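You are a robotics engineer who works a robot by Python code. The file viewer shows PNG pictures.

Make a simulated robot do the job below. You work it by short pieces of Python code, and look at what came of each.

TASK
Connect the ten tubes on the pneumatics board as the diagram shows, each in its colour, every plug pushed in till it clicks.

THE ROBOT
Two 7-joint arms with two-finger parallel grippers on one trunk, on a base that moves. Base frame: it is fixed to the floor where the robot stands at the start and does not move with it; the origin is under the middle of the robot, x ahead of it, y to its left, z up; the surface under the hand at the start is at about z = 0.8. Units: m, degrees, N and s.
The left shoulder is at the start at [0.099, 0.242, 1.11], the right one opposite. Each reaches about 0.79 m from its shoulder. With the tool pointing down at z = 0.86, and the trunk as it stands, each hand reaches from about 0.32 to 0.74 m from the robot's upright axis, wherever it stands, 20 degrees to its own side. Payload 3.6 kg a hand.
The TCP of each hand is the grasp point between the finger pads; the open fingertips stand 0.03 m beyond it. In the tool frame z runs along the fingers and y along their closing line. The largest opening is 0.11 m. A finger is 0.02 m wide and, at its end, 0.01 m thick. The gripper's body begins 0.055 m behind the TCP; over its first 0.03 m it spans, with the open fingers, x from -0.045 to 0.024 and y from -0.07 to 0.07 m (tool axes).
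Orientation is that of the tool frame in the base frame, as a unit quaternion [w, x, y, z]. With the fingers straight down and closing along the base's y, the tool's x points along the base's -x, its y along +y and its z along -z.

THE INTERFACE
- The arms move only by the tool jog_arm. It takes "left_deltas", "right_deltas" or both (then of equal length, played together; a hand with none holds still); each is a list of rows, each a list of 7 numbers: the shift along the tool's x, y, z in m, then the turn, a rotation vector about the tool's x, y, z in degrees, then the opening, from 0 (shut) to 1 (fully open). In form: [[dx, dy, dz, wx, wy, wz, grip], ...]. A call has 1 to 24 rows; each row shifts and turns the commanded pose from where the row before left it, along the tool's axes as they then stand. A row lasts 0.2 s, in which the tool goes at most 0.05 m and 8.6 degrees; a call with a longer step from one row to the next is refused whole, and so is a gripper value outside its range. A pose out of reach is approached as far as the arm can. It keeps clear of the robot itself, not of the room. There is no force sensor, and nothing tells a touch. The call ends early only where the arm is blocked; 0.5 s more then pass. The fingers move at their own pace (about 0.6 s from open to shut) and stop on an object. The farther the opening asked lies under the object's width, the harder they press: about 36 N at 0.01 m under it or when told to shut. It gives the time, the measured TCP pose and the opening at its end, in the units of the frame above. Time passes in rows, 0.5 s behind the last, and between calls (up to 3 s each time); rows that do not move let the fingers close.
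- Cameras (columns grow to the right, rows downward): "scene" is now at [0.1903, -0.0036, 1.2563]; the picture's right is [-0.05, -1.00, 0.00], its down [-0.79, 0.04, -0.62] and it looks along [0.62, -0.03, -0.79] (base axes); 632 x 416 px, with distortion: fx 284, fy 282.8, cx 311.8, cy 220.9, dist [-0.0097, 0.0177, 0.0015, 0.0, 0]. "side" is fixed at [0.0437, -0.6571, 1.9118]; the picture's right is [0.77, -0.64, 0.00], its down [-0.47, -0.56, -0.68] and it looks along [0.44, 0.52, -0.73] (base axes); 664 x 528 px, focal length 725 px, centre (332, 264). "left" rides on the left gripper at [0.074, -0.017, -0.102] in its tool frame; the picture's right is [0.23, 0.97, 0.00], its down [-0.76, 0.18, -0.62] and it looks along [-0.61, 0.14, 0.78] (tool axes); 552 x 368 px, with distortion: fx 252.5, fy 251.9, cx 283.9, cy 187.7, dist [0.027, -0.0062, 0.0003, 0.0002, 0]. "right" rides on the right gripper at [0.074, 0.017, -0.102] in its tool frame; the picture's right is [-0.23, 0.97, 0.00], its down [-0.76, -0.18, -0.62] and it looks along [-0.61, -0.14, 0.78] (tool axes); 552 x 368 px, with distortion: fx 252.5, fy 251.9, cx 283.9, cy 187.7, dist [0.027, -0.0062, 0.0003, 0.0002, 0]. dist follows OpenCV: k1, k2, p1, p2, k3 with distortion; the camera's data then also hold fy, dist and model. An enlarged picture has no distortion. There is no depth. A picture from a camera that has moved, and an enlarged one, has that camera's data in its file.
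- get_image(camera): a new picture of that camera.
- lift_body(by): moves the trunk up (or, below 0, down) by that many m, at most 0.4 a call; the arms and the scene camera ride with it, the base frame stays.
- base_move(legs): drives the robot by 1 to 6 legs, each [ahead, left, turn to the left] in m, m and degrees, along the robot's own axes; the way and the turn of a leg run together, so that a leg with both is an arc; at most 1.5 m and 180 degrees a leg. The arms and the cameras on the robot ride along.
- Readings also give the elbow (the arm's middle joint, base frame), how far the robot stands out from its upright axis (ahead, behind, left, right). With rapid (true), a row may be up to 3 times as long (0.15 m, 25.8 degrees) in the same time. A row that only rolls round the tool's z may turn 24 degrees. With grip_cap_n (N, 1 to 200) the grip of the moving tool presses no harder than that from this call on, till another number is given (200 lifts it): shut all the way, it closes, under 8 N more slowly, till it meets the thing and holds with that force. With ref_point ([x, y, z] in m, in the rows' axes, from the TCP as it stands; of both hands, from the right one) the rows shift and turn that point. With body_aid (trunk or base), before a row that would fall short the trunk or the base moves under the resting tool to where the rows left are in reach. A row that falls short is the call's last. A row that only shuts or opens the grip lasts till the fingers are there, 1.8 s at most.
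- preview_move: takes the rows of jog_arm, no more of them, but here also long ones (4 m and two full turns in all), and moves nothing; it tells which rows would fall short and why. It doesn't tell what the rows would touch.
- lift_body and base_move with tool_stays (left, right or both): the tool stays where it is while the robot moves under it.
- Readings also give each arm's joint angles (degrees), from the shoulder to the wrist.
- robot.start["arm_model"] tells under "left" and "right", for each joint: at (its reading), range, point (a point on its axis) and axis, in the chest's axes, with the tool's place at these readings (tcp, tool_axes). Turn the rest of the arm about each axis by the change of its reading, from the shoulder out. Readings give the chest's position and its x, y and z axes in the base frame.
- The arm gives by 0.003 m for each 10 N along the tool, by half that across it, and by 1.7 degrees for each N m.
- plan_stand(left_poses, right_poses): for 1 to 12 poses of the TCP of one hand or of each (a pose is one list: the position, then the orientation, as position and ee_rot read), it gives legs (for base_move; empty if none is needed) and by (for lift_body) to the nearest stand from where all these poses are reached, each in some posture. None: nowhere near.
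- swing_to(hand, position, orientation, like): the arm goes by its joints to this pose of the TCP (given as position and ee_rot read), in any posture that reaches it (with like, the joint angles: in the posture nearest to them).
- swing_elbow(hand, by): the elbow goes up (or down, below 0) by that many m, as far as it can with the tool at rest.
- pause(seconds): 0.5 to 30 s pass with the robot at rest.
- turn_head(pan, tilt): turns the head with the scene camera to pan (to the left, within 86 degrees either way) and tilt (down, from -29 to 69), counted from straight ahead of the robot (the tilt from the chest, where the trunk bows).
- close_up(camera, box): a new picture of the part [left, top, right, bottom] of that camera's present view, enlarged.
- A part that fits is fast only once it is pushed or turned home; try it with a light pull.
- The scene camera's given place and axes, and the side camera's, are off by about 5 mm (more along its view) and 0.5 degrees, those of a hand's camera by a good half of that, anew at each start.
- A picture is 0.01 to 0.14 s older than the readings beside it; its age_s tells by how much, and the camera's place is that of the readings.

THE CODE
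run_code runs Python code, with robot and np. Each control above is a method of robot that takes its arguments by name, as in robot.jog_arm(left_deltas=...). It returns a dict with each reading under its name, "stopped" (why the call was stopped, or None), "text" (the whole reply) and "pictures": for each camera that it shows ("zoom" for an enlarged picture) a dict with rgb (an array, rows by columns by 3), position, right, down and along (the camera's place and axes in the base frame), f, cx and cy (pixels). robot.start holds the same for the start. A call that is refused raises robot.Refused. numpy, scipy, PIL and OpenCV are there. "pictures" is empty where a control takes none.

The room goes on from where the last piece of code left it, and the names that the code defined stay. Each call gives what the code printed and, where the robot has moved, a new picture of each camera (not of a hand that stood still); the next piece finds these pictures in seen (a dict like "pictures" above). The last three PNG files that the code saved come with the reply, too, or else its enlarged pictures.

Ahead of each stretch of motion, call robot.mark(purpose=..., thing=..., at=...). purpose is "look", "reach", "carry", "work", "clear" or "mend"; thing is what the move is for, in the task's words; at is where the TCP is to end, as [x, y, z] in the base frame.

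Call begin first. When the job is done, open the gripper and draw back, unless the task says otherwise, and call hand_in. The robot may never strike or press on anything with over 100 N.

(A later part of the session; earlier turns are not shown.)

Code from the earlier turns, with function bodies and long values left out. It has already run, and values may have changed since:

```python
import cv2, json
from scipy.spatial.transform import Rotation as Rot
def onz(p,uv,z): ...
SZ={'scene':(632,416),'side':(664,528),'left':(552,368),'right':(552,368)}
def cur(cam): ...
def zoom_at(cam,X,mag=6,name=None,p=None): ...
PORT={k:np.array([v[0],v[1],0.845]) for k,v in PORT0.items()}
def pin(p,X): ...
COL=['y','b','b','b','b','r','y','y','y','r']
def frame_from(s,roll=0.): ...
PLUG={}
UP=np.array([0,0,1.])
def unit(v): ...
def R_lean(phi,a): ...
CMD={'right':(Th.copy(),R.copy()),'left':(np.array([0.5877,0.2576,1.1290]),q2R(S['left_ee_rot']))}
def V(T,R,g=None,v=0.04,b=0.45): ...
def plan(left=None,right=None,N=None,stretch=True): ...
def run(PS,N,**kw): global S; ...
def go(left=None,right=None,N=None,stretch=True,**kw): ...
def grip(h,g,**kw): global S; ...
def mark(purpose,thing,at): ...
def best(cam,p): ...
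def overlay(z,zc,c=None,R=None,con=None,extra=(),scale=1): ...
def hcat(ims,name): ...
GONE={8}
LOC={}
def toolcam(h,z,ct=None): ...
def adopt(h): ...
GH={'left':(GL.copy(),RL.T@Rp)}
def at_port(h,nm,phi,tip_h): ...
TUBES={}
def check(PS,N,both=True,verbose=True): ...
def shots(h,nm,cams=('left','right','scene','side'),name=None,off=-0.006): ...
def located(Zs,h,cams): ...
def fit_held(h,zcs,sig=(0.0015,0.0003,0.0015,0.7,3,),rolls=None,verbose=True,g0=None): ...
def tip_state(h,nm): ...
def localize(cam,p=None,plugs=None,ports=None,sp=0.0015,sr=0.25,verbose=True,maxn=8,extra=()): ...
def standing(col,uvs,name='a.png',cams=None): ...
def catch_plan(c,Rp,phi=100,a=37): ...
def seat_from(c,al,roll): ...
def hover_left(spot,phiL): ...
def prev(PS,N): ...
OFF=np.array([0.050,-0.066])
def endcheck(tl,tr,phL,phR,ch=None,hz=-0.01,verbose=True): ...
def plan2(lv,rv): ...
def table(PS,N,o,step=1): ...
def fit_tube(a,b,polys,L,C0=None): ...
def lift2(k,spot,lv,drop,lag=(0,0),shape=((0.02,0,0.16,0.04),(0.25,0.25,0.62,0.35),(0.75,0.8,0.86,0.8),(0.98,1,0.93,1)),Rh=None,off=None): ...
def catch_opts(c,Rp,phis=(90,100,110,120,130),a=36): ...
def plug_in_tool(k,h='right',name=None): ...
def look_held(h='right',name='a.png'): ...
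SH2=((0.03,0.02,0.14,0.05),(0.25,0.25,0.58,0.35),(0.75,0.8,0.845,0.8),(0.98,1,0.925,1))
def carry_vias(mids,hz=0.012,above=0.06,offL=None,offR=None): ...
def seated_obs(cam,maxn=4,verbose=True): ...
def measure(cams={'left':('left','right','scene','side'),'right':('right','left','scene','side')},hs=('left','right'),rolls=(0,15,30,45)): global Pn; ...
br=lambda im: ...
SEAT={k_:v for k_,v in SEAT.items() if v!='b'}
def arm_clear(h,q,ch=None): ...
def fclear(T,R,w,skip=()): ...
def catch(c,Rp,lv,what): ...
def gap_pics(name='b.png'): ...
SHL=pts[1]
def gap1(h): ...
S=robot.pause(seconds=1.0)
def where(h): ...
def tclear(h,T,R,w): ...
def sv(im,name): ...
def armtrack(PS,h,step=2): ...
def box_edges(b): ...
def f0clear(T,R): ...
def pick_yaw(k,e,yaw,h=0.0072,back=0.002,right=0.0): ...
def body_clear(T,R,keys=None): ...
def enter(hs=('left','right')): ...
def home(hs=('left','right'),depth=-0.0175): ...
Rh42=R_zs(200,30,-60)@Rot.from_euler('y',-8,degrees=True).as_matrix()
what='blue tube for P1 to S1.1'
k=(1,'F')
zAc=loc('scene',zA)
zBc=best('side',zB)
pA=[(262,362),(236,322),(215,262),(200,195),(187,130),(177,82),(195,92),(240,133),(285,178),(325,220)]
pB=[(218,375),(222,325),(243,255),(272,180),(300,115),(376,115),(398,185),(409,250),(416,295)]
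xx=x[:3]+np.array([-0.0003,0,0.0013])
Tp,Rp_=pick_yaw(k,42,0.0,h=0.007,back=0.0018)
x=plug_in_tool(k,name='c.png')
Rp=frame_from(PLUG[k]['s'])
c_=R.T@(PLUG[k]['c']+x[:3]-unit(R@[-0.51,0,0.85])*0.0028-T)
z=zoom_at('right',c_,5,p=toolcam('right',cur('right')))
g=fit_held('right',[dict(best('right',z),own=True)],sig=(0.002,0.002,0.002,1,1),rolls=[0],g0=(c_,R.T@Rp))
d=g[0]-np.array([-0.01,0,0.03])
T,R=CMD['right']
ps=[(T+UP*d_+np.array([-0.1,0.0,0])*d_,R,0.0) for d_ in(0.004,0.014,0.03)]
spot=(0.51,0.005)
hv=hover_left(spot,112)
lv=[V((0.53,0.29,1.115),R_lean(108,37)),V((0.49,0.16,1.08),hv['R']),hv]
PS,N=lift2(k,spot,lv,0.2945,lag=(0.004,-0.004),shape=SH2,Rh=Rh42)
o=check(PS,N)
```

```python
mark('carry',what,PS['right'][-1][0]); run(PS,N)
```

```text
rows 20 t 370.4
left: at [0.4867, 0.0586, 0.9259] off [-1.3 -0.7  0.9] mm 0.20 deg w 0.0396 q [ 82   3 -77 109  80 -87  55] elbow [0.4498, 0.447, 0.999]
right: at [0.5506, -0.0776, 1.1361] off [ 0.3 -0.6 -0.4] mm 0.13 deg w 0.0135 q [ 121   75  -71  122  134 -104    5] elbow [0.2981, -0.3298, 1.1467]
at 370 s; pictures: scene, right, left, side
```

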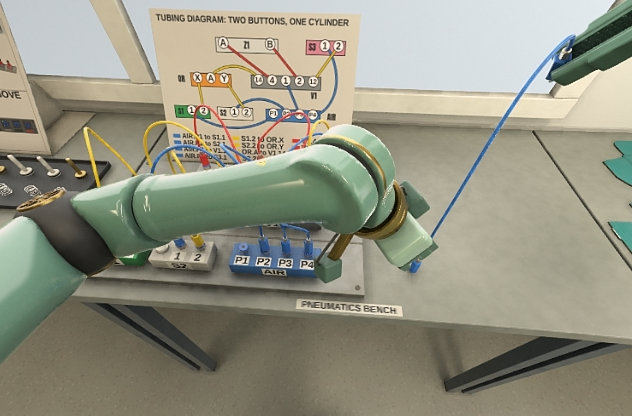

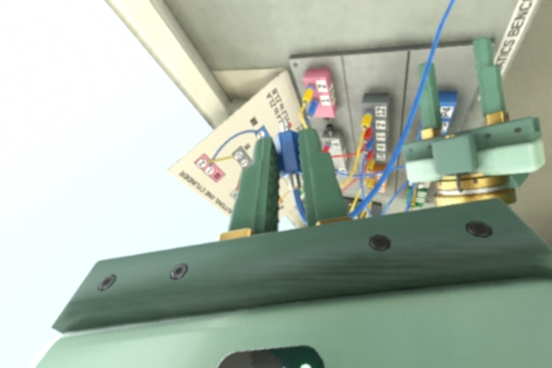

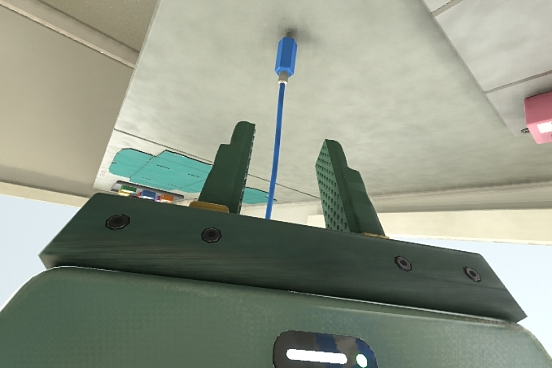

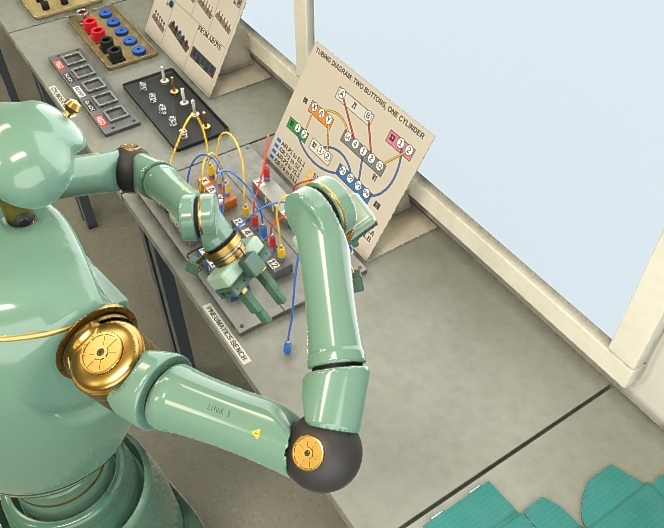

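```python
P_={c_:cur(c_) for c_ in SZ}
sv(np.hstack([P_['left']['rgb'],P_['right']['rgb']]),'a.png'); sv(P_['side']['rgb'],'c.png')
print(arm_clear('left',np.radians(S['left_joint angles'])))
```

```text
{'Y1': 146, 'B4': 116, 'R1': 188, 'R2': 181, 'Y2': 153, 'B3': 54, 'Y3': 68, 'B2': 63, 'Y4': 87}
at 370 s; pictures: a.png, c.png
```

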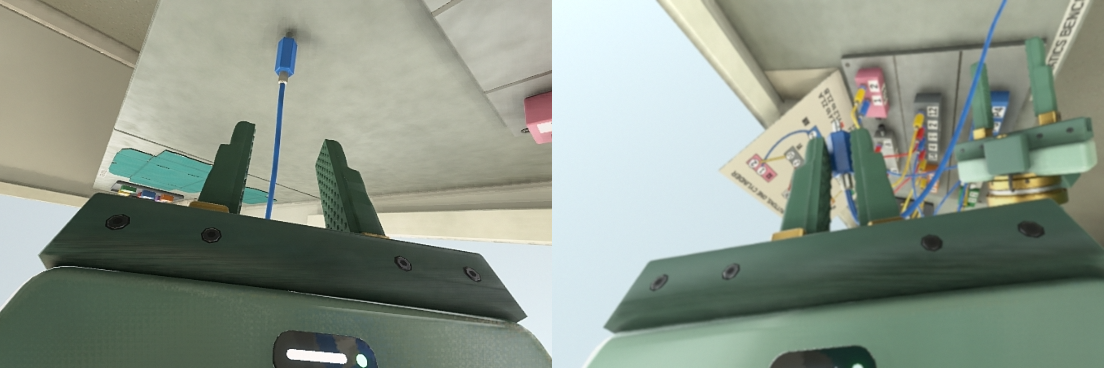

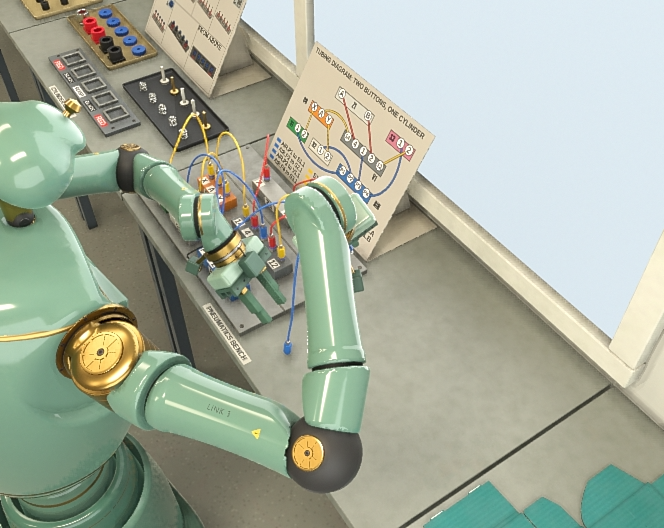

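```python
for h in CMD: LOC[h]['d']=np.zeros(6)
c,Rp=standing(COL[1],{'left':(286,56),'side':(288,348)})
print('by left ray at z=.82',onz(best('left',P_['left']),(286,56),0.82),'by side',onz(best('side',P_['side']),(288,348),0.82))
catch_opts(c,Rp,phis=(90,100,110,120,130))
for phi in(100,110,120):
    lv=catch_plan(c,Rp,phi,36); PS,N=plan(lv); armtrack(PS,'left',step=3); print('   ',body_clear(lv[-1]['T'],lv[-1]['R']))
```

```text
centre [0.4974 0.0166 0.82  ] axis [-0.0617  0.0655 -0.9959] tilt 5.2 inliers 0.67
rays [0.0013688769440237168, 0.0013688769440235859] tip [0.4961 0.0181 0.7981] corner azimuth 38
by left ray at z=.82 [0.4965 0.0181 0.82  ] by side [0.4957 0.0135 0.82  ]
90 roll 22 (np.float64(10.6), 1000) 76.3 20
100 roll 32 (np.float64(11.0), 1000) 77.6 20
110 roll 42 (np.float64(11.4), 1000) 78.6 19
120 roll 52 (np.float64(11.7), 1000) 79.2 18
130 roll 2 (np.float64(12.1), 1000) 79.4 15
left [(2, 22, 0, 'B3', 21), (5, 20, 0, 'B3', 17)] [ 79  -3 -83  90  86 -77  29] [0.44 0.41 0.98]
    {'plugs': 80}
left [(2, 21, 0, 'B3', 33), (5, 19, 0, 'B3', 29)] [ 79  -3 -85  93  79 -79  45] [0.44 0.41 0.98]
    {'plugs': 75}
left [(2, 19, 0, 'B3', 46), (5, 18, 0, 'B3', 42)] [ 79  -5 -87  95  74 -84  61] [0.44 0.4  0.98]
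    {'plugs': 73}
at 370 s; pictures: a.png
```

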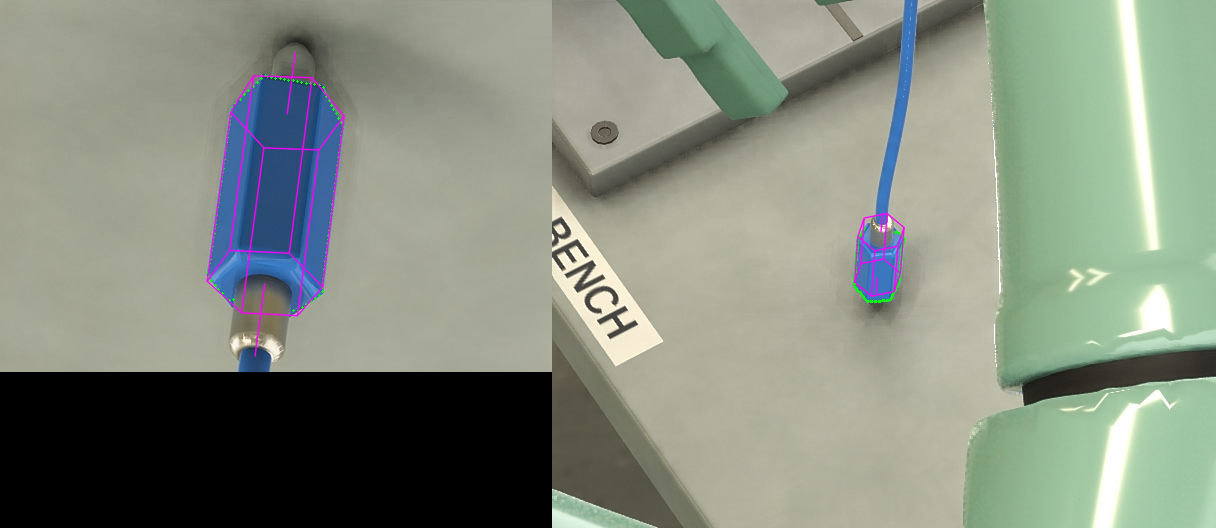

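```python
T,R=CMD['left']; w=S['left_width']
z=zoom_at('side',T+R[:,2]*0.02,6); zc=best('side',z)
ex=[(T+R@p,T+R@q) for sg in(1,-1) for p,q in box_edges(((-0.01,0.01),(min(sg*w/2,sg*(w/2+0.01)),max(sg*w/2,sg*(w/2+0.01))),(0.012,0.03)))]
im=overlay(z,zc,extra=ex,scale=2); u=pin(zc,T+R[:,2]*0.02)[0]*2
sv(br(cv2.getRectSubPix(im,(900,800),(float(u[0]),float(u[1])))),'a.png')
z=zoom_at('left',c,6,p=best('left',cur('left'))); 
g=fit_held('left',[dict(best('left',z),own=True)],sig=(0.003,0.003,0.004,2,2),g0=(R.T@(c-T),R.T@Rp),rolls=[0,15,30,45]); print('own-camera centre',T+R@g[0],R@g[1][:,0])
hcat([overlay(z,toolcam('left',z),*g)],'b.png')
```

```text
left seat [ 31.79  -0.12 109.23] alpha 42.7 yaw -1.4 roll 24 shift s,y,n [ 0.71 -0.12 -0.85] scores [23, 24, 24, 21] [46] view offs [-0. -0.]
own-camera centre [0.5037 0.0202 0.8194] [-0.0534  0.0662 -0.9964]
at 370 s; pictures: a.png, b.png
```

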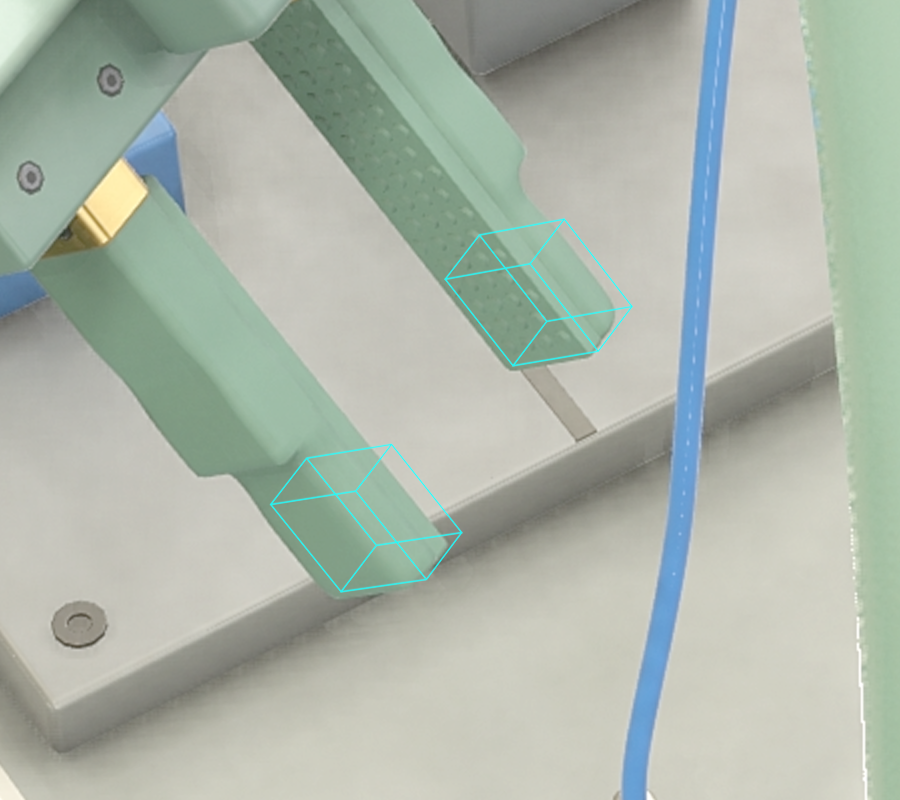

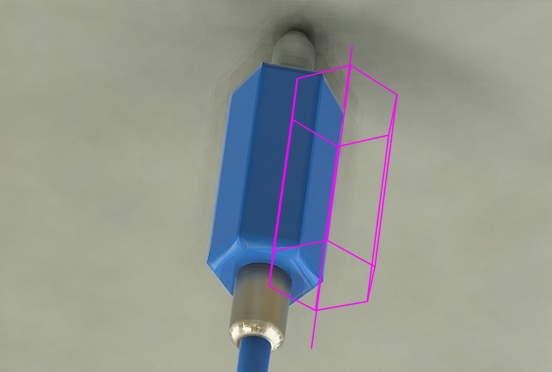

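```python
cc=c+np.array([0,-0.0005,0])
catch(cc,Rp,catch_plan(cc,Rp,108,36),what)
print(arm_clear('left',np.radians(S['left_joint angles'])))
```

```text
rows 6 t 372.1
left: at [0.4929, 0.0272, 0.8426] off [-1.3 -1.7  1.1] mm 0.50 deg w 0.0282 q [ 76  -4 -82  93  80 -82  41] elbow [0.4348, 0.4094, 0.9685]
left seat [ 0.24 -1.37 25.07] alpha 35.8 yaw -1.1 roll 51 shift s,y,n [ 0.03 -1.37 -0.27] scores [123] [183] view offs [-0. -0.]
grip None 372.7
left: at [0.4927, 0.0271, 0.8427] off [-1.5 -1.8  1.2] mm 0.36 deg w 0.0131 q [ 76  -4 -82  93  80 -82  41] elbow [0.4348, 0.4094, 0.9685]
left seat [-0.03  0.07 24.99] alpha 35.6 yaw -0.2 roll -8 shift s,y,n [-0.19  0.07 -0.1 ] scores [58, 41, 57, 57] [112] view offs [0. 0.]
{'Y1': 110, 'B4': 58, 'R1': 141, 'R2': 153, 'Y2': 155, 'B3': 29, 'Y3': 59, 'B2': 59, 'Y4': 104}
at 373 s; pictures: scene, left, side, a.png
```

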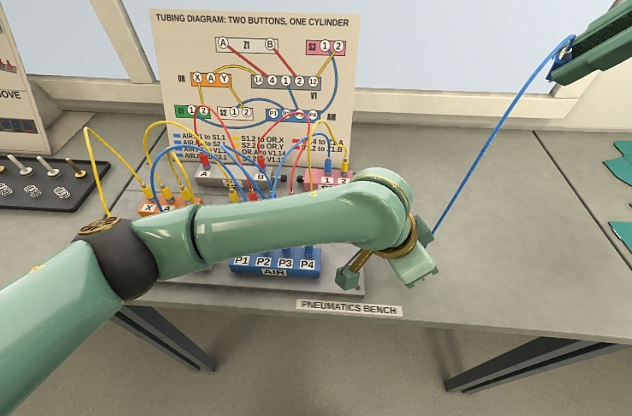

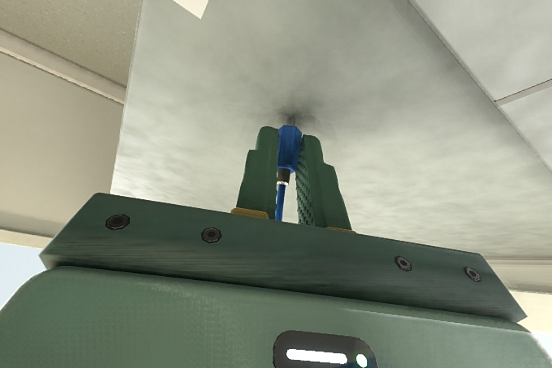

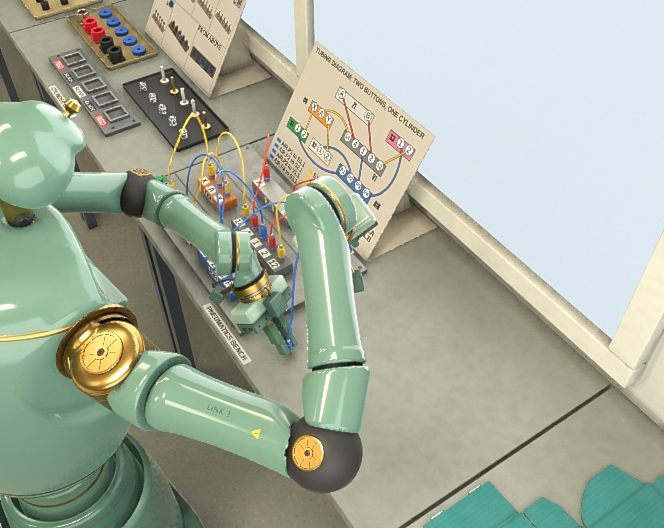

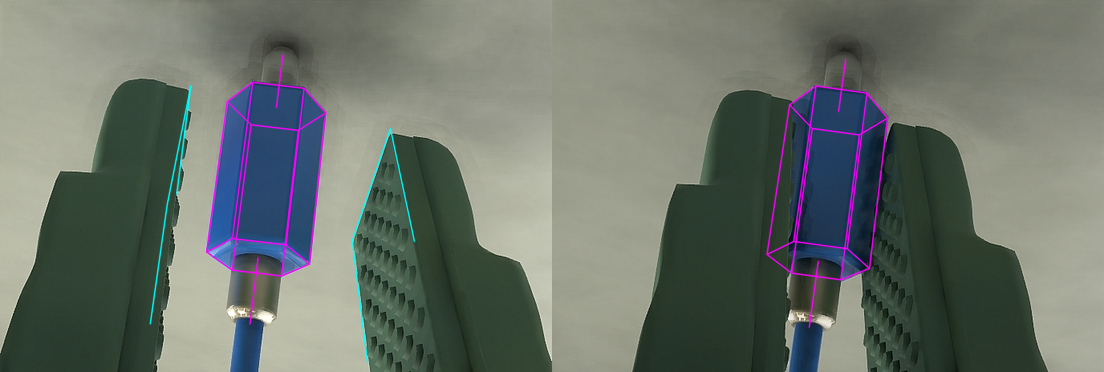

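```python
TGT={'left':'S1.1','right':'P1'}; PHI={'left':112,'right':190}
endcheck('S1.1','P1',112,190)
mids=[((0.487,0.035,0.95),(0.556,-0.085,1.128),0.15),((0.487,0.18,1.06),(0.565,-0.02,1.11),0.55),((0.50,0.42,1.07),(0.505,0.205,1.07),0.92)]
lv,rv=carry_vias(mids,offL=(-0.012,0.012),offR=(-0.03,0.003))
PS,N=plan2(lv,rv); o=check(PS,N); table(PS,N,o,1); prev(PS,N); armtrack(PS,'left'); armtrack(PS,'right')
for h in CMD: T,R=at_port(h,TGT[h],PHI[h],-0.0115); print(h,fclear(T,R,0.0137),fclear(T,R,0.019),body_clear(T,R),tclear(h,T,R,0.019))
```

```text
112 190 apart 158 | left floor 3 diag 247 tubes 20 | right floor 3 tubes 5 margins 38 23
hands apart min 127 | ferrules apart max 287 end 228 | left: over things 19 diagram 247 tubes 19 | right: over things 25 diagram 271 tubes 9
0 [0.493 0.03  0.861] [ 0.551 -0.078  1.135] [167 287  19 247  71 288 358 273]
1 [0.49  0.032 0.9  ] [ 0.553 -0.081  1.132] [152 251  58 268  86 285 357 273]
2 [0.488 0.043 0.938] [ 0.556 -0.08   1.128] [140 221  95 287 104 282 353 268]
3 [0.487 0.066 0.969] [ 0.558 -0.071  1.124] [137 201 127 298  98 279 346 258]
4 [0.487 0.095 0.996] [ 0.56  -0.058  1.121] [129 192 154 309  96 275 338 244]
5 [0.487 0.127 1.019] [ 0.561 -0.043  1.117] [127 190 139 321  91 272 330 228]
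6 [0.488 0.161 1.038] [ 0.56  -0.023  1.112] [129 192 158 333  79 268 322 209]
7 [0.489 0.198 1.051] [0.556 0.004 1.106] [131 193 171 342  73 263 315 186]
8 [0.49  0.236 1.059] [0.55  0.035 1.1  ] [132 195 180 348  51 258 311 162]
9 [0.492 0.275 1.064] [0.541 0.069 1.094] [131 194 184 352  34 252 310 137]
10 [0.494 0.314 1.066] [0.531 0.106 1.088] [129 194 186 355  38 208 315 116]
11 [0.497 0.354 1.065] [0.522 0.142 1.08 ] [129 194 186 356  59 201 322 104]
12 [0.5   0.392 1.06 ] [0.512 0.177 1.068] [131 197 181 354  53 190 328  81]
13 [0.505 0.43  1.05 ] [0.503 0.209 1.053] [134 202 171 348  51 175 332  49]
14 [0.511 0.465 1.033] [0.495 0.237 1.033] [141 209 154 338  60 155 332  24]
15 [0.518 0.496 1.011] [0.488 0.259 1.01 ] [149 219 132 323  41 132 328  16]
16 [0.525 0.523 0.987] [0.481 0.279 0.986] [158 228 108 308  26 108 324  18]
17 [0.53  0.545 0.963] [0.476 0.294 0.961] [166 236  84 294  29  84 318  35]
18 [0.533 0.555 0.938] [0.474 0.302 0.936] [169 240  59 282  35  59 311  32]
19 [0.534 0.554 0.916] [0.476 0.301 0.914] [168 239  37 272  33  37 301  26]
20 [0.538 0.55  0.905] [0.486 0.3   0.904] [164 235  27 265  28  26 288  17]
21 [0.542 0.545 0.905] [0.498 0.299 0.903] [160 230  26 259  22  26 277  10]
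22 [0.545 0.543 0.904] [0.504 0.299 0.903] [158 228  25 257  19  25 271   9]
rows 23 every row is in reach
left [(1, 19, 0, 'B3', 40), (3, 21, 0, 'B3', 76), (5, 28, 0, 'B3', 122), (7, 23, 0, 'B3', 163), (9, 19, 0, 'B3', 192), (11, 18, 0, 'B2', 207), (13, 18, 0, 'Y4', 207), (15, 22, 0, 'Y4', 186), (17, 27, 0, 'Y4', 176), (19, 29, 0, 'Y4', 161), (21, 32, 0, 'Y4', 146), (22, 35, 0, 'Y4', 143)] [ 63  74 -51 106 128 -80 -25] [0.23 0.74 1.05]
right [(1, 21, 0, 'Y1', 418), (3, 19, 0, 'Y1', 403), (5, 15, 0, 'Y1', 376), (7, 11, 0, 'Y1', 340), (9, 8, 0, 'Y1', 304), (11, 8, 0, 'B3', 258), (13, 10, 0, 'B3', 216), (15, 15, 0, 'B3', 183), (17, 17, 0, 'B3', 158), (19, 14, 0, 'B3', 129), (21, 16, 0, 'B3', 108), (22, 20, 0, 'B3', 104)] [  99   -1  -99  114   85 -120  150] [0.49 0.01 1.08]
right [np.float64(5.4), np.float64(8.2), np.float64(10.2)] [np.float64(2.8), np.float64(5.6), np.float64(7.6)] {'B4': 35, 'B3': 27, 'B2': 37, 'plugs': 49} {'B3': 15, 'B2': 17}
left [np.float64(11.2), np.float64(18.6), np.float64(26.0)] [np.float64(11.2), np.float64(18.6), np.float64(26.1)] {'plugs': 76} {}
at 373 s; pictures: scene, side
```

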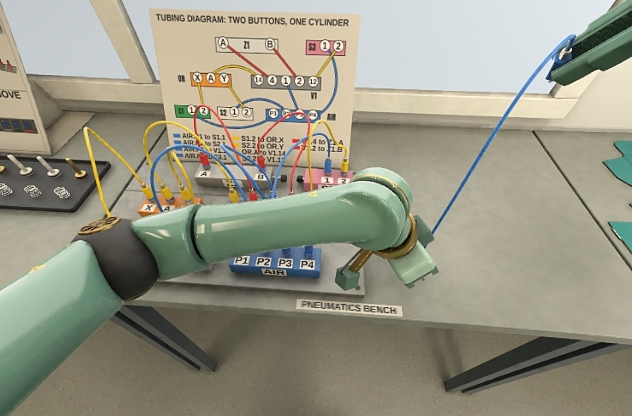

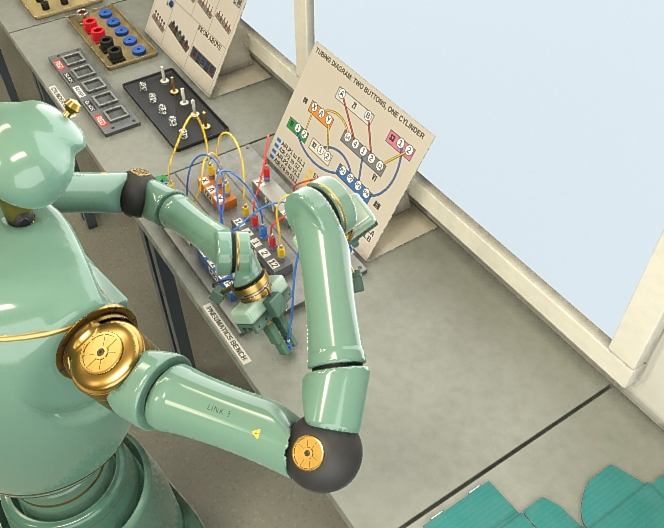

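```python
mids=[((0.487,0.035,0.95),(0.558,-0.085,1.128),0.15),((0.487,0.18,1.06),(0.572,-0.02,1.115),0.55),((0.50,0.455,1.08),(0.503,0.245,1.08),0.94)]
lv,rv=carry_vias(mids,offL=(-0.012,0.012),offR=(-0.03,0.003))
PS,N=plan2(lv,rv); o=check(PS,N); prev(PS,N); armtrack(PS,'right'); print(np.round(o[:,7]))
assert o[:,0].min()>50 and o[:-4,[4,7]].min()>15 and o[:,1].max()<300
mark('carry',what,PS['right'][-1][0]); run(PS,N)
GH0=dict(GH)
measure(cams={'left':('left','right'),'right':('right','left')},rolls=(0,-15,15,30))
```

```text
hands apart min 126 | ferrules apart max 287 end 228 | left: over things 19 diagram 247 tubes 19 | right: over things 25 diagram 271 tubes 9
rows 23 every row is in reach
right [(1, 22, 0, 'Y1', 417), (3, 20, 0, 'Y1', 402), (5, 17, 0, 'Y1', 374), (7, 13, 0, 'Y1', 338), (9, 10, 0, 'Y1', 302), (11, 10, 0, 'B3', 258), (13, 14, 0, 'B3', 221), (15, 19, 0, 'B3', 188), (17, 17, 0, 'B3', 159), (19, 14, 0, 'B3', 130), (21, 15, 0, 'B3', 108), (22, 20, 0, 'B3', 104)] [ 100   -1  -99  114   85 -120  150] [0.49 0.01 1.08]
[273. 273. 268. 256. 242. 226. 206. 182. 157. 133. 114. 104.  78.  48.  26.  17.  20.  36.  32.  27.  17.  10.   9.]
rows 23 t 378.2
left: at [0.5431, 0.541, 0.9051] off [-1.7 -1.8  0.8] mm 0.37 deg w 0.0131 q [ 55  72 -41 107 128 -84 -23] elbow [0.2256, 0.7406, 1.0341]
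right: at [0.5009, 0.2995, 0.9044] off [-3.   1.   1.8] mm 0.47 deg w 0.0135 q [ 119   -7 -112  114   86  -98  153] elbow [0.4815, 0.0389, 1.1752]
   S2.2 [-2.8 -0.4] 0.92
left seen ['S1.1', 'S2.2*'] dropped [] rms 0.05 
   true-cmd mm [-2.4 -0.4 -0.4] deg [ 0.    0.05 -0.12]
   S2.2 [ 2.9 -1.3] 0.62
   V1.2 [ 0.  -0.3] 0.96
   V1.12 [ 16.7 -12.9] 0.38
   OR.Y [2.6 0.7] 0.77
   OR.A [ 3.  -0.9] 0.86
   S3.2 [-0.2  0.6] 0.8
right seen ['P1', 'V1.2*', 'OR.A*', 'S3.2*'] dropped ['OR.Y*'] rms 0.15 
   true-cmd mm [-3.5  0.5 -0. ] deg [-0.2  -0.12  0.25]
left seat [-0.   -0.02 24.72] alpha 35.4 yaw -0.2 roll -10 shift s,y,n [-0.21 -0.02 -0.18] scores [60, 59, 53, 59] [110] view offs [-0.  0.]
    left S1.1 tip - port mm [-2.6 -0.3 11.8] axis [ 0.001 -0.003 -1.   ]
right seat [-3.98 -0.04 28.8 ] alpha 41.8 yaw -0.1 roll 2 shift s,y,n [ 0.13 -0.04  0.59] scores [136, 136, 136, 120] [126, 95] view offs [-0.   -0.    0.06  0.19]
    right P1 tip - port mm [-2.8  0.4 11.9] axis [ 0.004 -0.006 -1.   ]
at 378 s; pictures: scene, right, left, side, a.png, b.png
```

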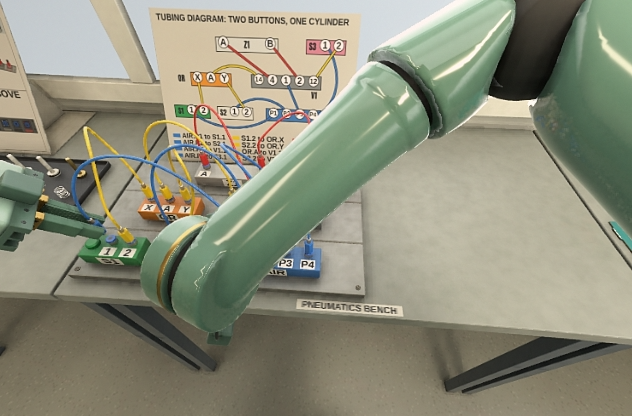

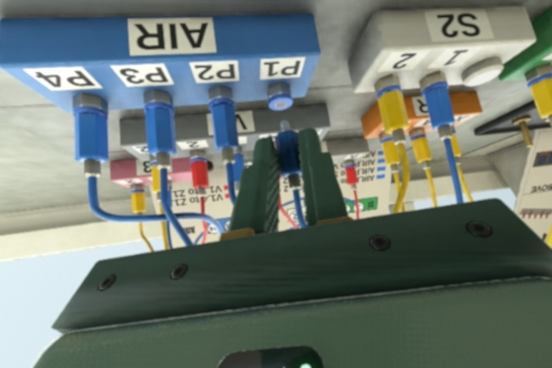

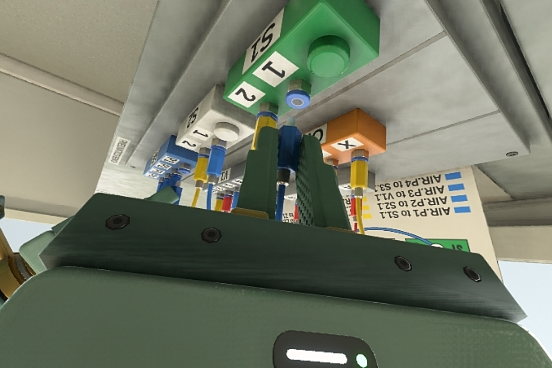

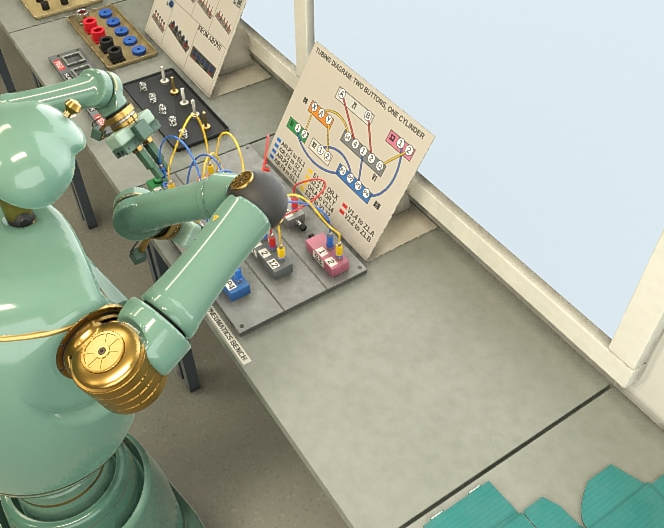

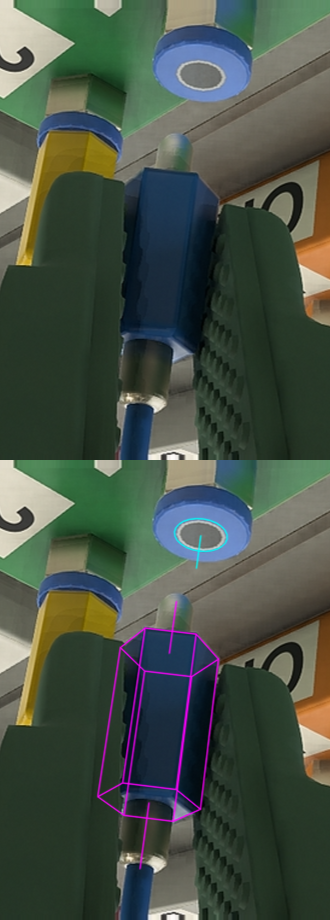

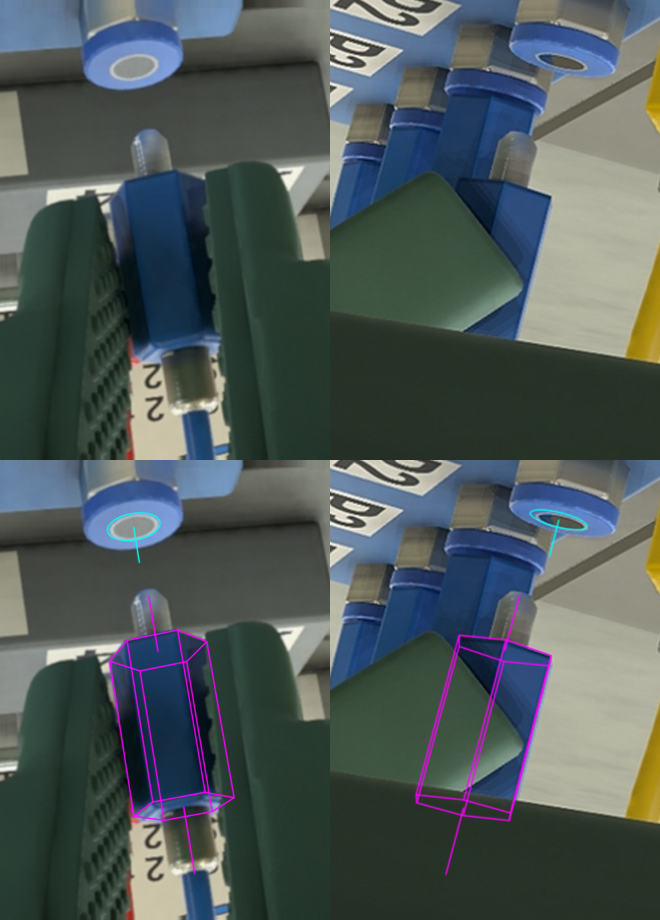

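```python
print(SEAT['OR.A'],SEAT['S2.2'])
localize('scene',maxn=1); Pn={c_:cur(c_) for c_ in SZ}
print([ (o_[0]) for o_ in LOC['scene']['obs']])
Zs=shots('left','S1.1',cams=('left','scene','side'),name='a.png')
g=fit_held('left',located(Zs,'left',('left','scene','side')),rolls=(-10,))
z=zoom_at('left',PORT['OR.X']+UP*0.005,6); zc=best('left',z)
ex=[(PORT['OR.X']+0.0084*np.array([np.cos(a),np.sin(a),0])-UP*dz,PORT['OR.X']+0.0084*np.array([np.cos(a+0.3),np.sin(a+0.3),0])-UP*dz) for a in np.arange(0,6.3,0.3) for dz in(0,)]
z2=zoom_at('left',PORT['S2.1']+UP*0.005,6); zc2=best('left',z2)
ex2=[(p-PORT['OR.X']+PORT['S2.1'],q-PORT['OR.X']+PORT['S2.1']) for p,q in ex]
hcat([br(overlay(z,zc,extra=ex)),br(overlay(z2,zc2,extra=ex2))],'b.png')
```

```text
y y
scene 1 seen [-0.1  0.  -0.1] [-0.01 -0.03 -0.01]
['S1.1']
left seat [ 0.12 -0.04 24.5 ] alpha 35.6 yaw 0.1 roll -11 shift s,y,n [-0.1  -0.04 -0.22] scores [218] [105, 107, 124] view offs [ 0.    0.    0.08  0.05 -0.05 -0.07]
at 378 s; pictures: a.png, b.png
```

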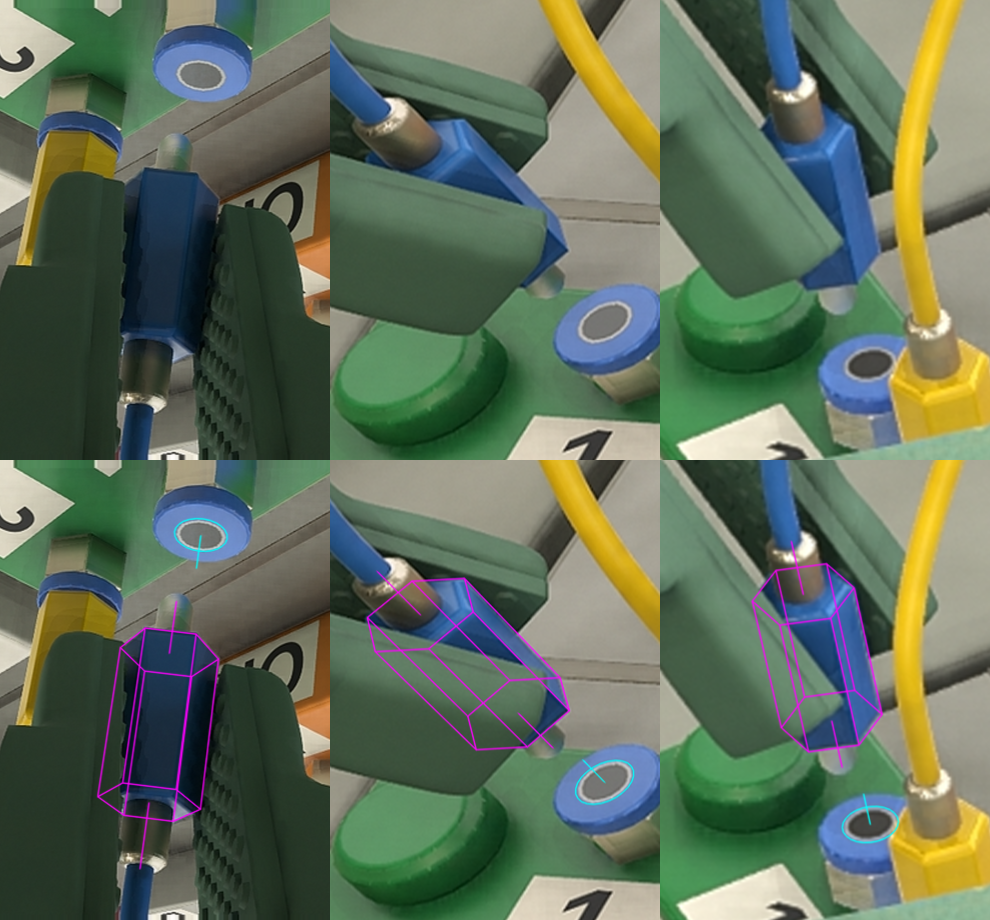

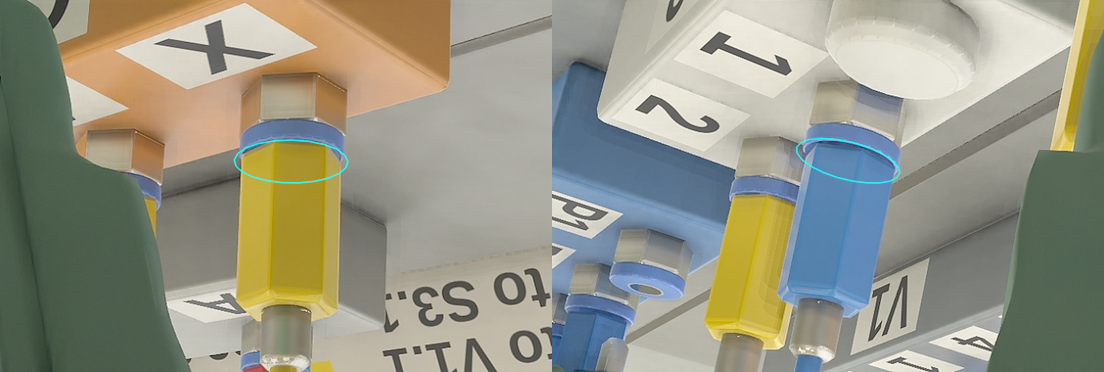

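```python
GH['left']=g; CMD['right']=(CMD['right'][0]+np.array([-0.0004,0,0]),CMD['right'][1])
SEAT['OR.X']='y'; SEAT['S1.2']='y'
print(tip_state('left','S1.1'),tip_state('right','P1'))
enter()
for h in('left','right'): where(h)
gap_pics('b.png')
```

```text
[-2.5897 -0.0177 11.8685] [-3.1756  0.4069 11.8619]
rows 4 t 379.4
left: at [0.547, 0.5409, 0.8917] off [ 2.  -1.5  2.2] mm 0.40 deg w 0.0131 q [ 54  71 -41 106 126 -82 -24] elbow [0.2293, 0.7336, 1.0253]
right: at [0.5045, 0.2993, 0.8902] off [1.2 0.7 1.9] mm 0.52 deg w 0.0135 q [ 117   -7 -114  113   83  -97  153] elbow [0.4802, 0.0407, 1.1701]
t 379.4 left tip [ 2.5 -1.2 -1.3] cmd tip z -2.5 give 1.3 axis [ 0.003  0.002 -1.   ]
t 379.4 right tip [ 0.3  0.6 -1.6] cmd tip z -2.5 give 0.9 axis [-0.001  0.004 -1.   ]
at 379 s; pictures: scene, right, left, side, b.png
```

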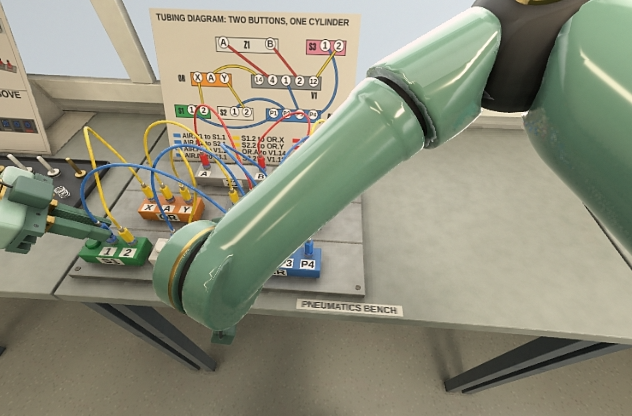

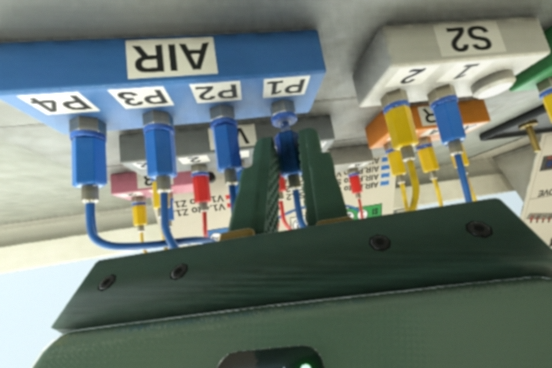

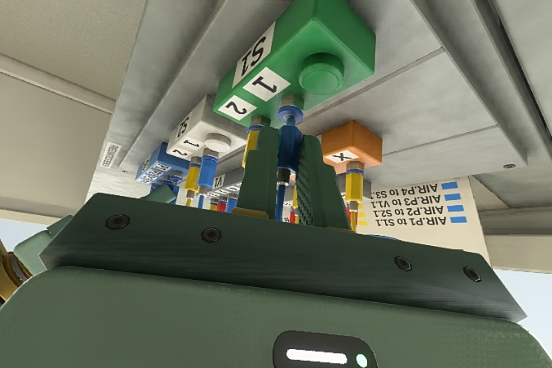

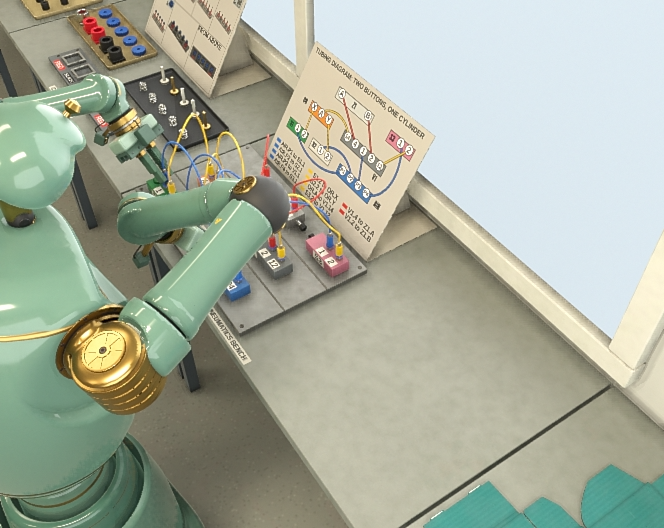

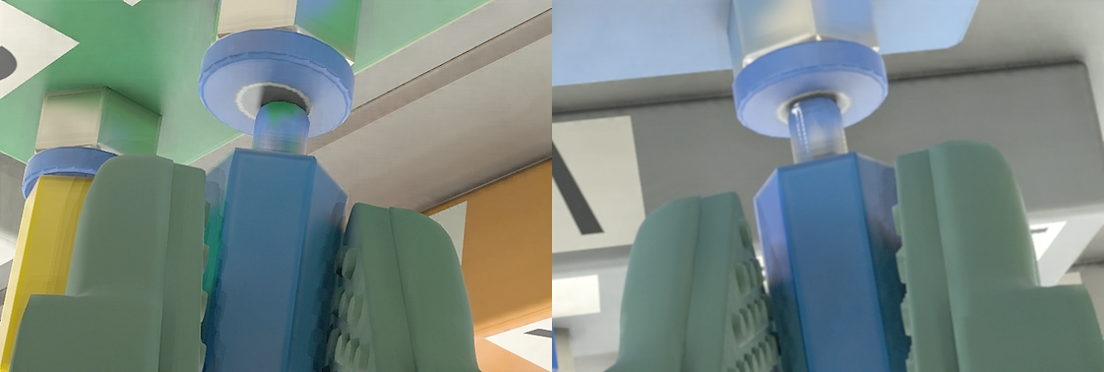

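```python
L=localize('left',maxn=2,sp=0.003,extra=seated_obs('left')); Pn={c_:cur(c_) for c_ in SZ}
Csave=CMD['left']; adopt('left'); print(tip_state('left','S1.1'))
Zs=shots('left','S1.1',cams=('left','scene','side'),name='a.png')
g=fit_held('left',located(Zs,'left',('left','scene','side')),rolls=(-10,))
```

```text
OR.X [0.7 2.3] 0.88
   S2.2 [2.3 1.2] 0.92
left seen ['OR.X*', 'S2.2*'] dropped [] rms 0.25 
   true-cmd mm [ 2.5 -1.5  1.2] deg [ 0.1  -0.18 -0.01]
[ 2.6147 -1.393  -1.3432]
left seat [ 0.39 -0.11 24.07] alpha 35.3 yaw 0.1 roll -11 shift s,y,n [-0.2  -0.11 -0.47] scores [185] [105, 92, 94] view offs [ 0.    0.    0.08  0.72 -0.41  0.41]
at 379 s; pictures: a.png
```

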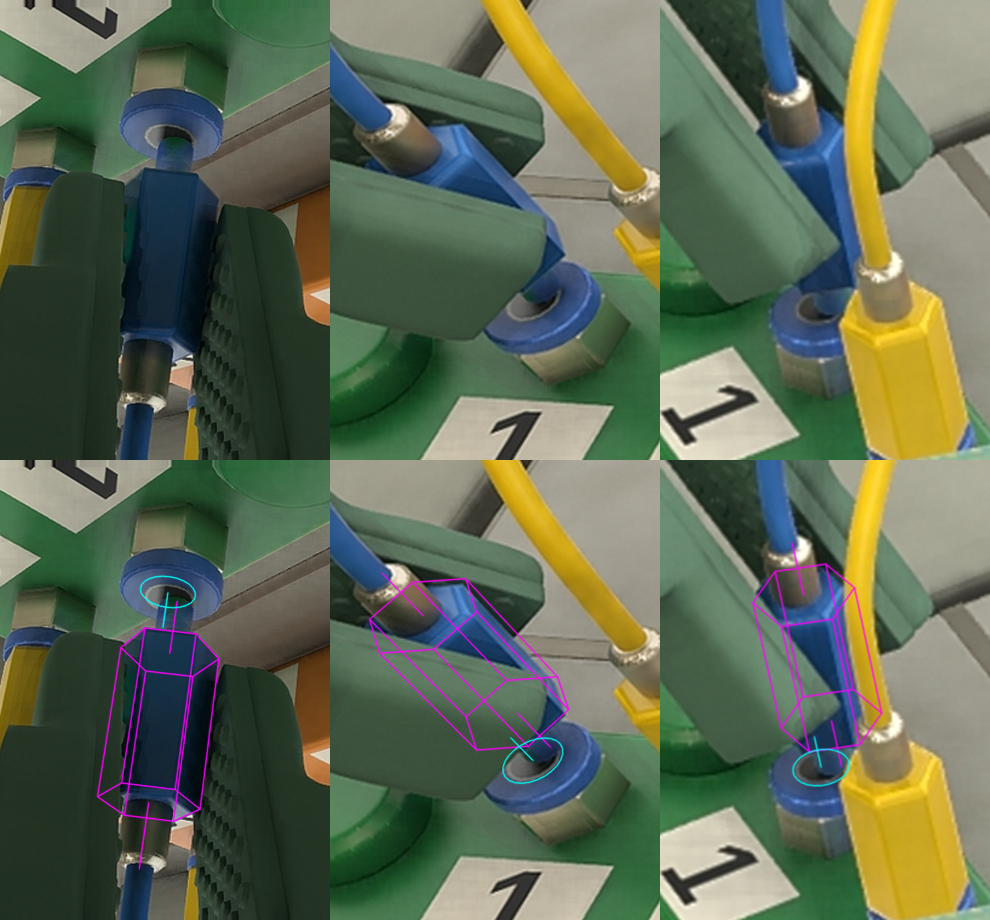

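```python
T,R=CMD['left']; CMD['left']=(T+np.array([-0.0004,0.0004,-0.0006]),R); print(tip_state('left','S1.1'))
T,R=CMD['right']; CMD['right']=(T+np.array([0.0002,0.0004,0.0005]),R)
ps={h:[(*at_port(h,TGT[h],PHI[h],d_),0.0) for d_ in(-0.002,-0.0035)] for h in CMD}
run(ps,2)
for h in('left','right'): where(h)
gap_pics('b.png')
```

```text
[ 2.2147 -0.993  -1.9432]
rows 2 t 380.3
right: at [0.5046, 0.2976, 0.8891] off [ 1.3 -1.   1.8] mm 0.64 deg w 0.0135 q [ 117   -7 -114  114   83  -97  153] elbow [0.4784, 0.0392, 1.1679]
left: at [0.5447, 0.541, 0.8896] off [-0.3 -1.4  1.1] mm 0.38 deg w 0.013 q [ 53  72 -41 106 126 -82 -24] elbow [0.2333, 0.7374, 1.0272]
t 380.3 left tip [ 1.1 -1.1 -2.1] cmd tip z -3.5 give 1.4 axis [-0.001 -0.001 -1.   ]
t 380.3 right tip [ 0.4  0.6 -2.5] cmd tip z -3.5 give 1.1 axis [-0.003  0.009 -1.   ]
at 380 s; pictures: scene, side, b.png
```

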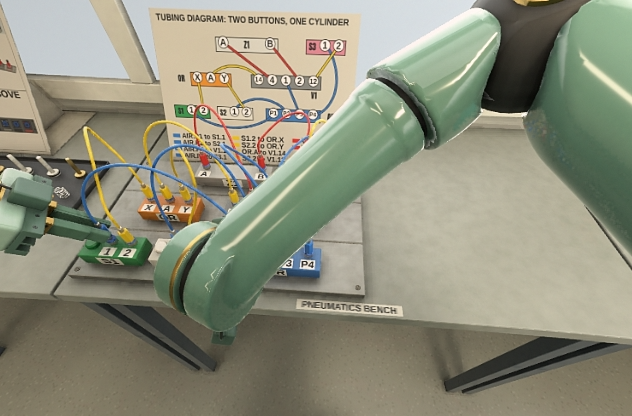

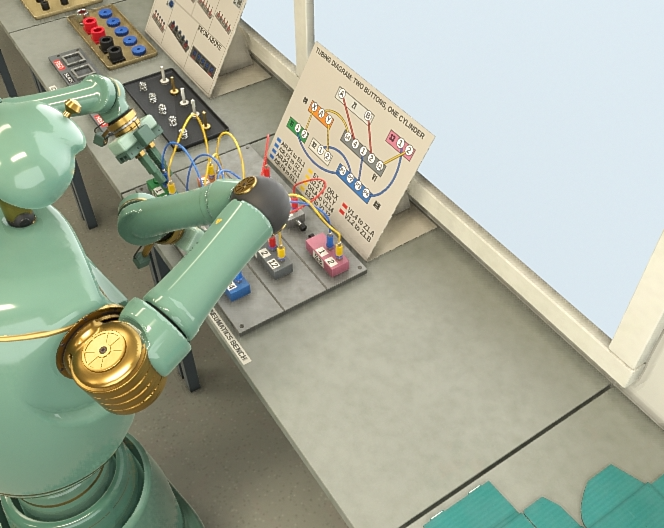

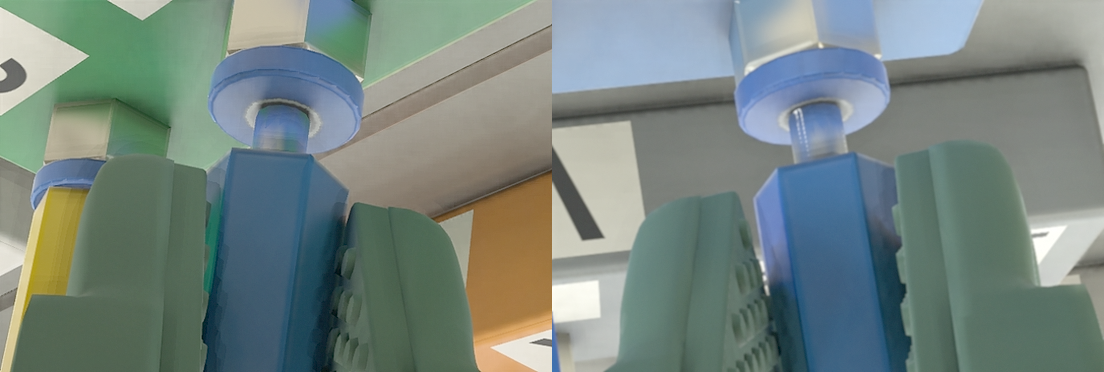

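```python
home(depth=-0.018)
for h in('left','right'): where(h)
ga={h:gap1(h) for h in CMD}; sv(np.hstack([br(ga[h]) for h in('left','right')]),'b.png')
```

```text
rows 5 t 381.5
left: at [0.5443, 0.5415, 0.8831] off [-0.7 -0.9  9.1] mm 1.25 deg w 0.013 q [ 52  71 -41 105 125 -80 -27] elbow [0.2286, 0.7343, 1.0274]
right: at [0.504, 0.2982, 0.881] off [ 0.7 -0.4  8.2] mm 1.28 deg w 0.0137 q [ 116   -8 -115  113   81  -97  154] elbow [0.4812, 0.0433, 1.1618]
t 381.5 left tip [ 2.2 -1.8 -9. ] cmd tip z -18.0 give 8.9 axis [ 0.001 -0.001 -1.   ]
t 381.5 right tip [ 0.1  0.7 -9.8] cmd tip z -18.0 give 7.9 axis [ 0.013  0.006 -1.   ]
at 382 s; pictures: scene, right, left, side, b.png
```

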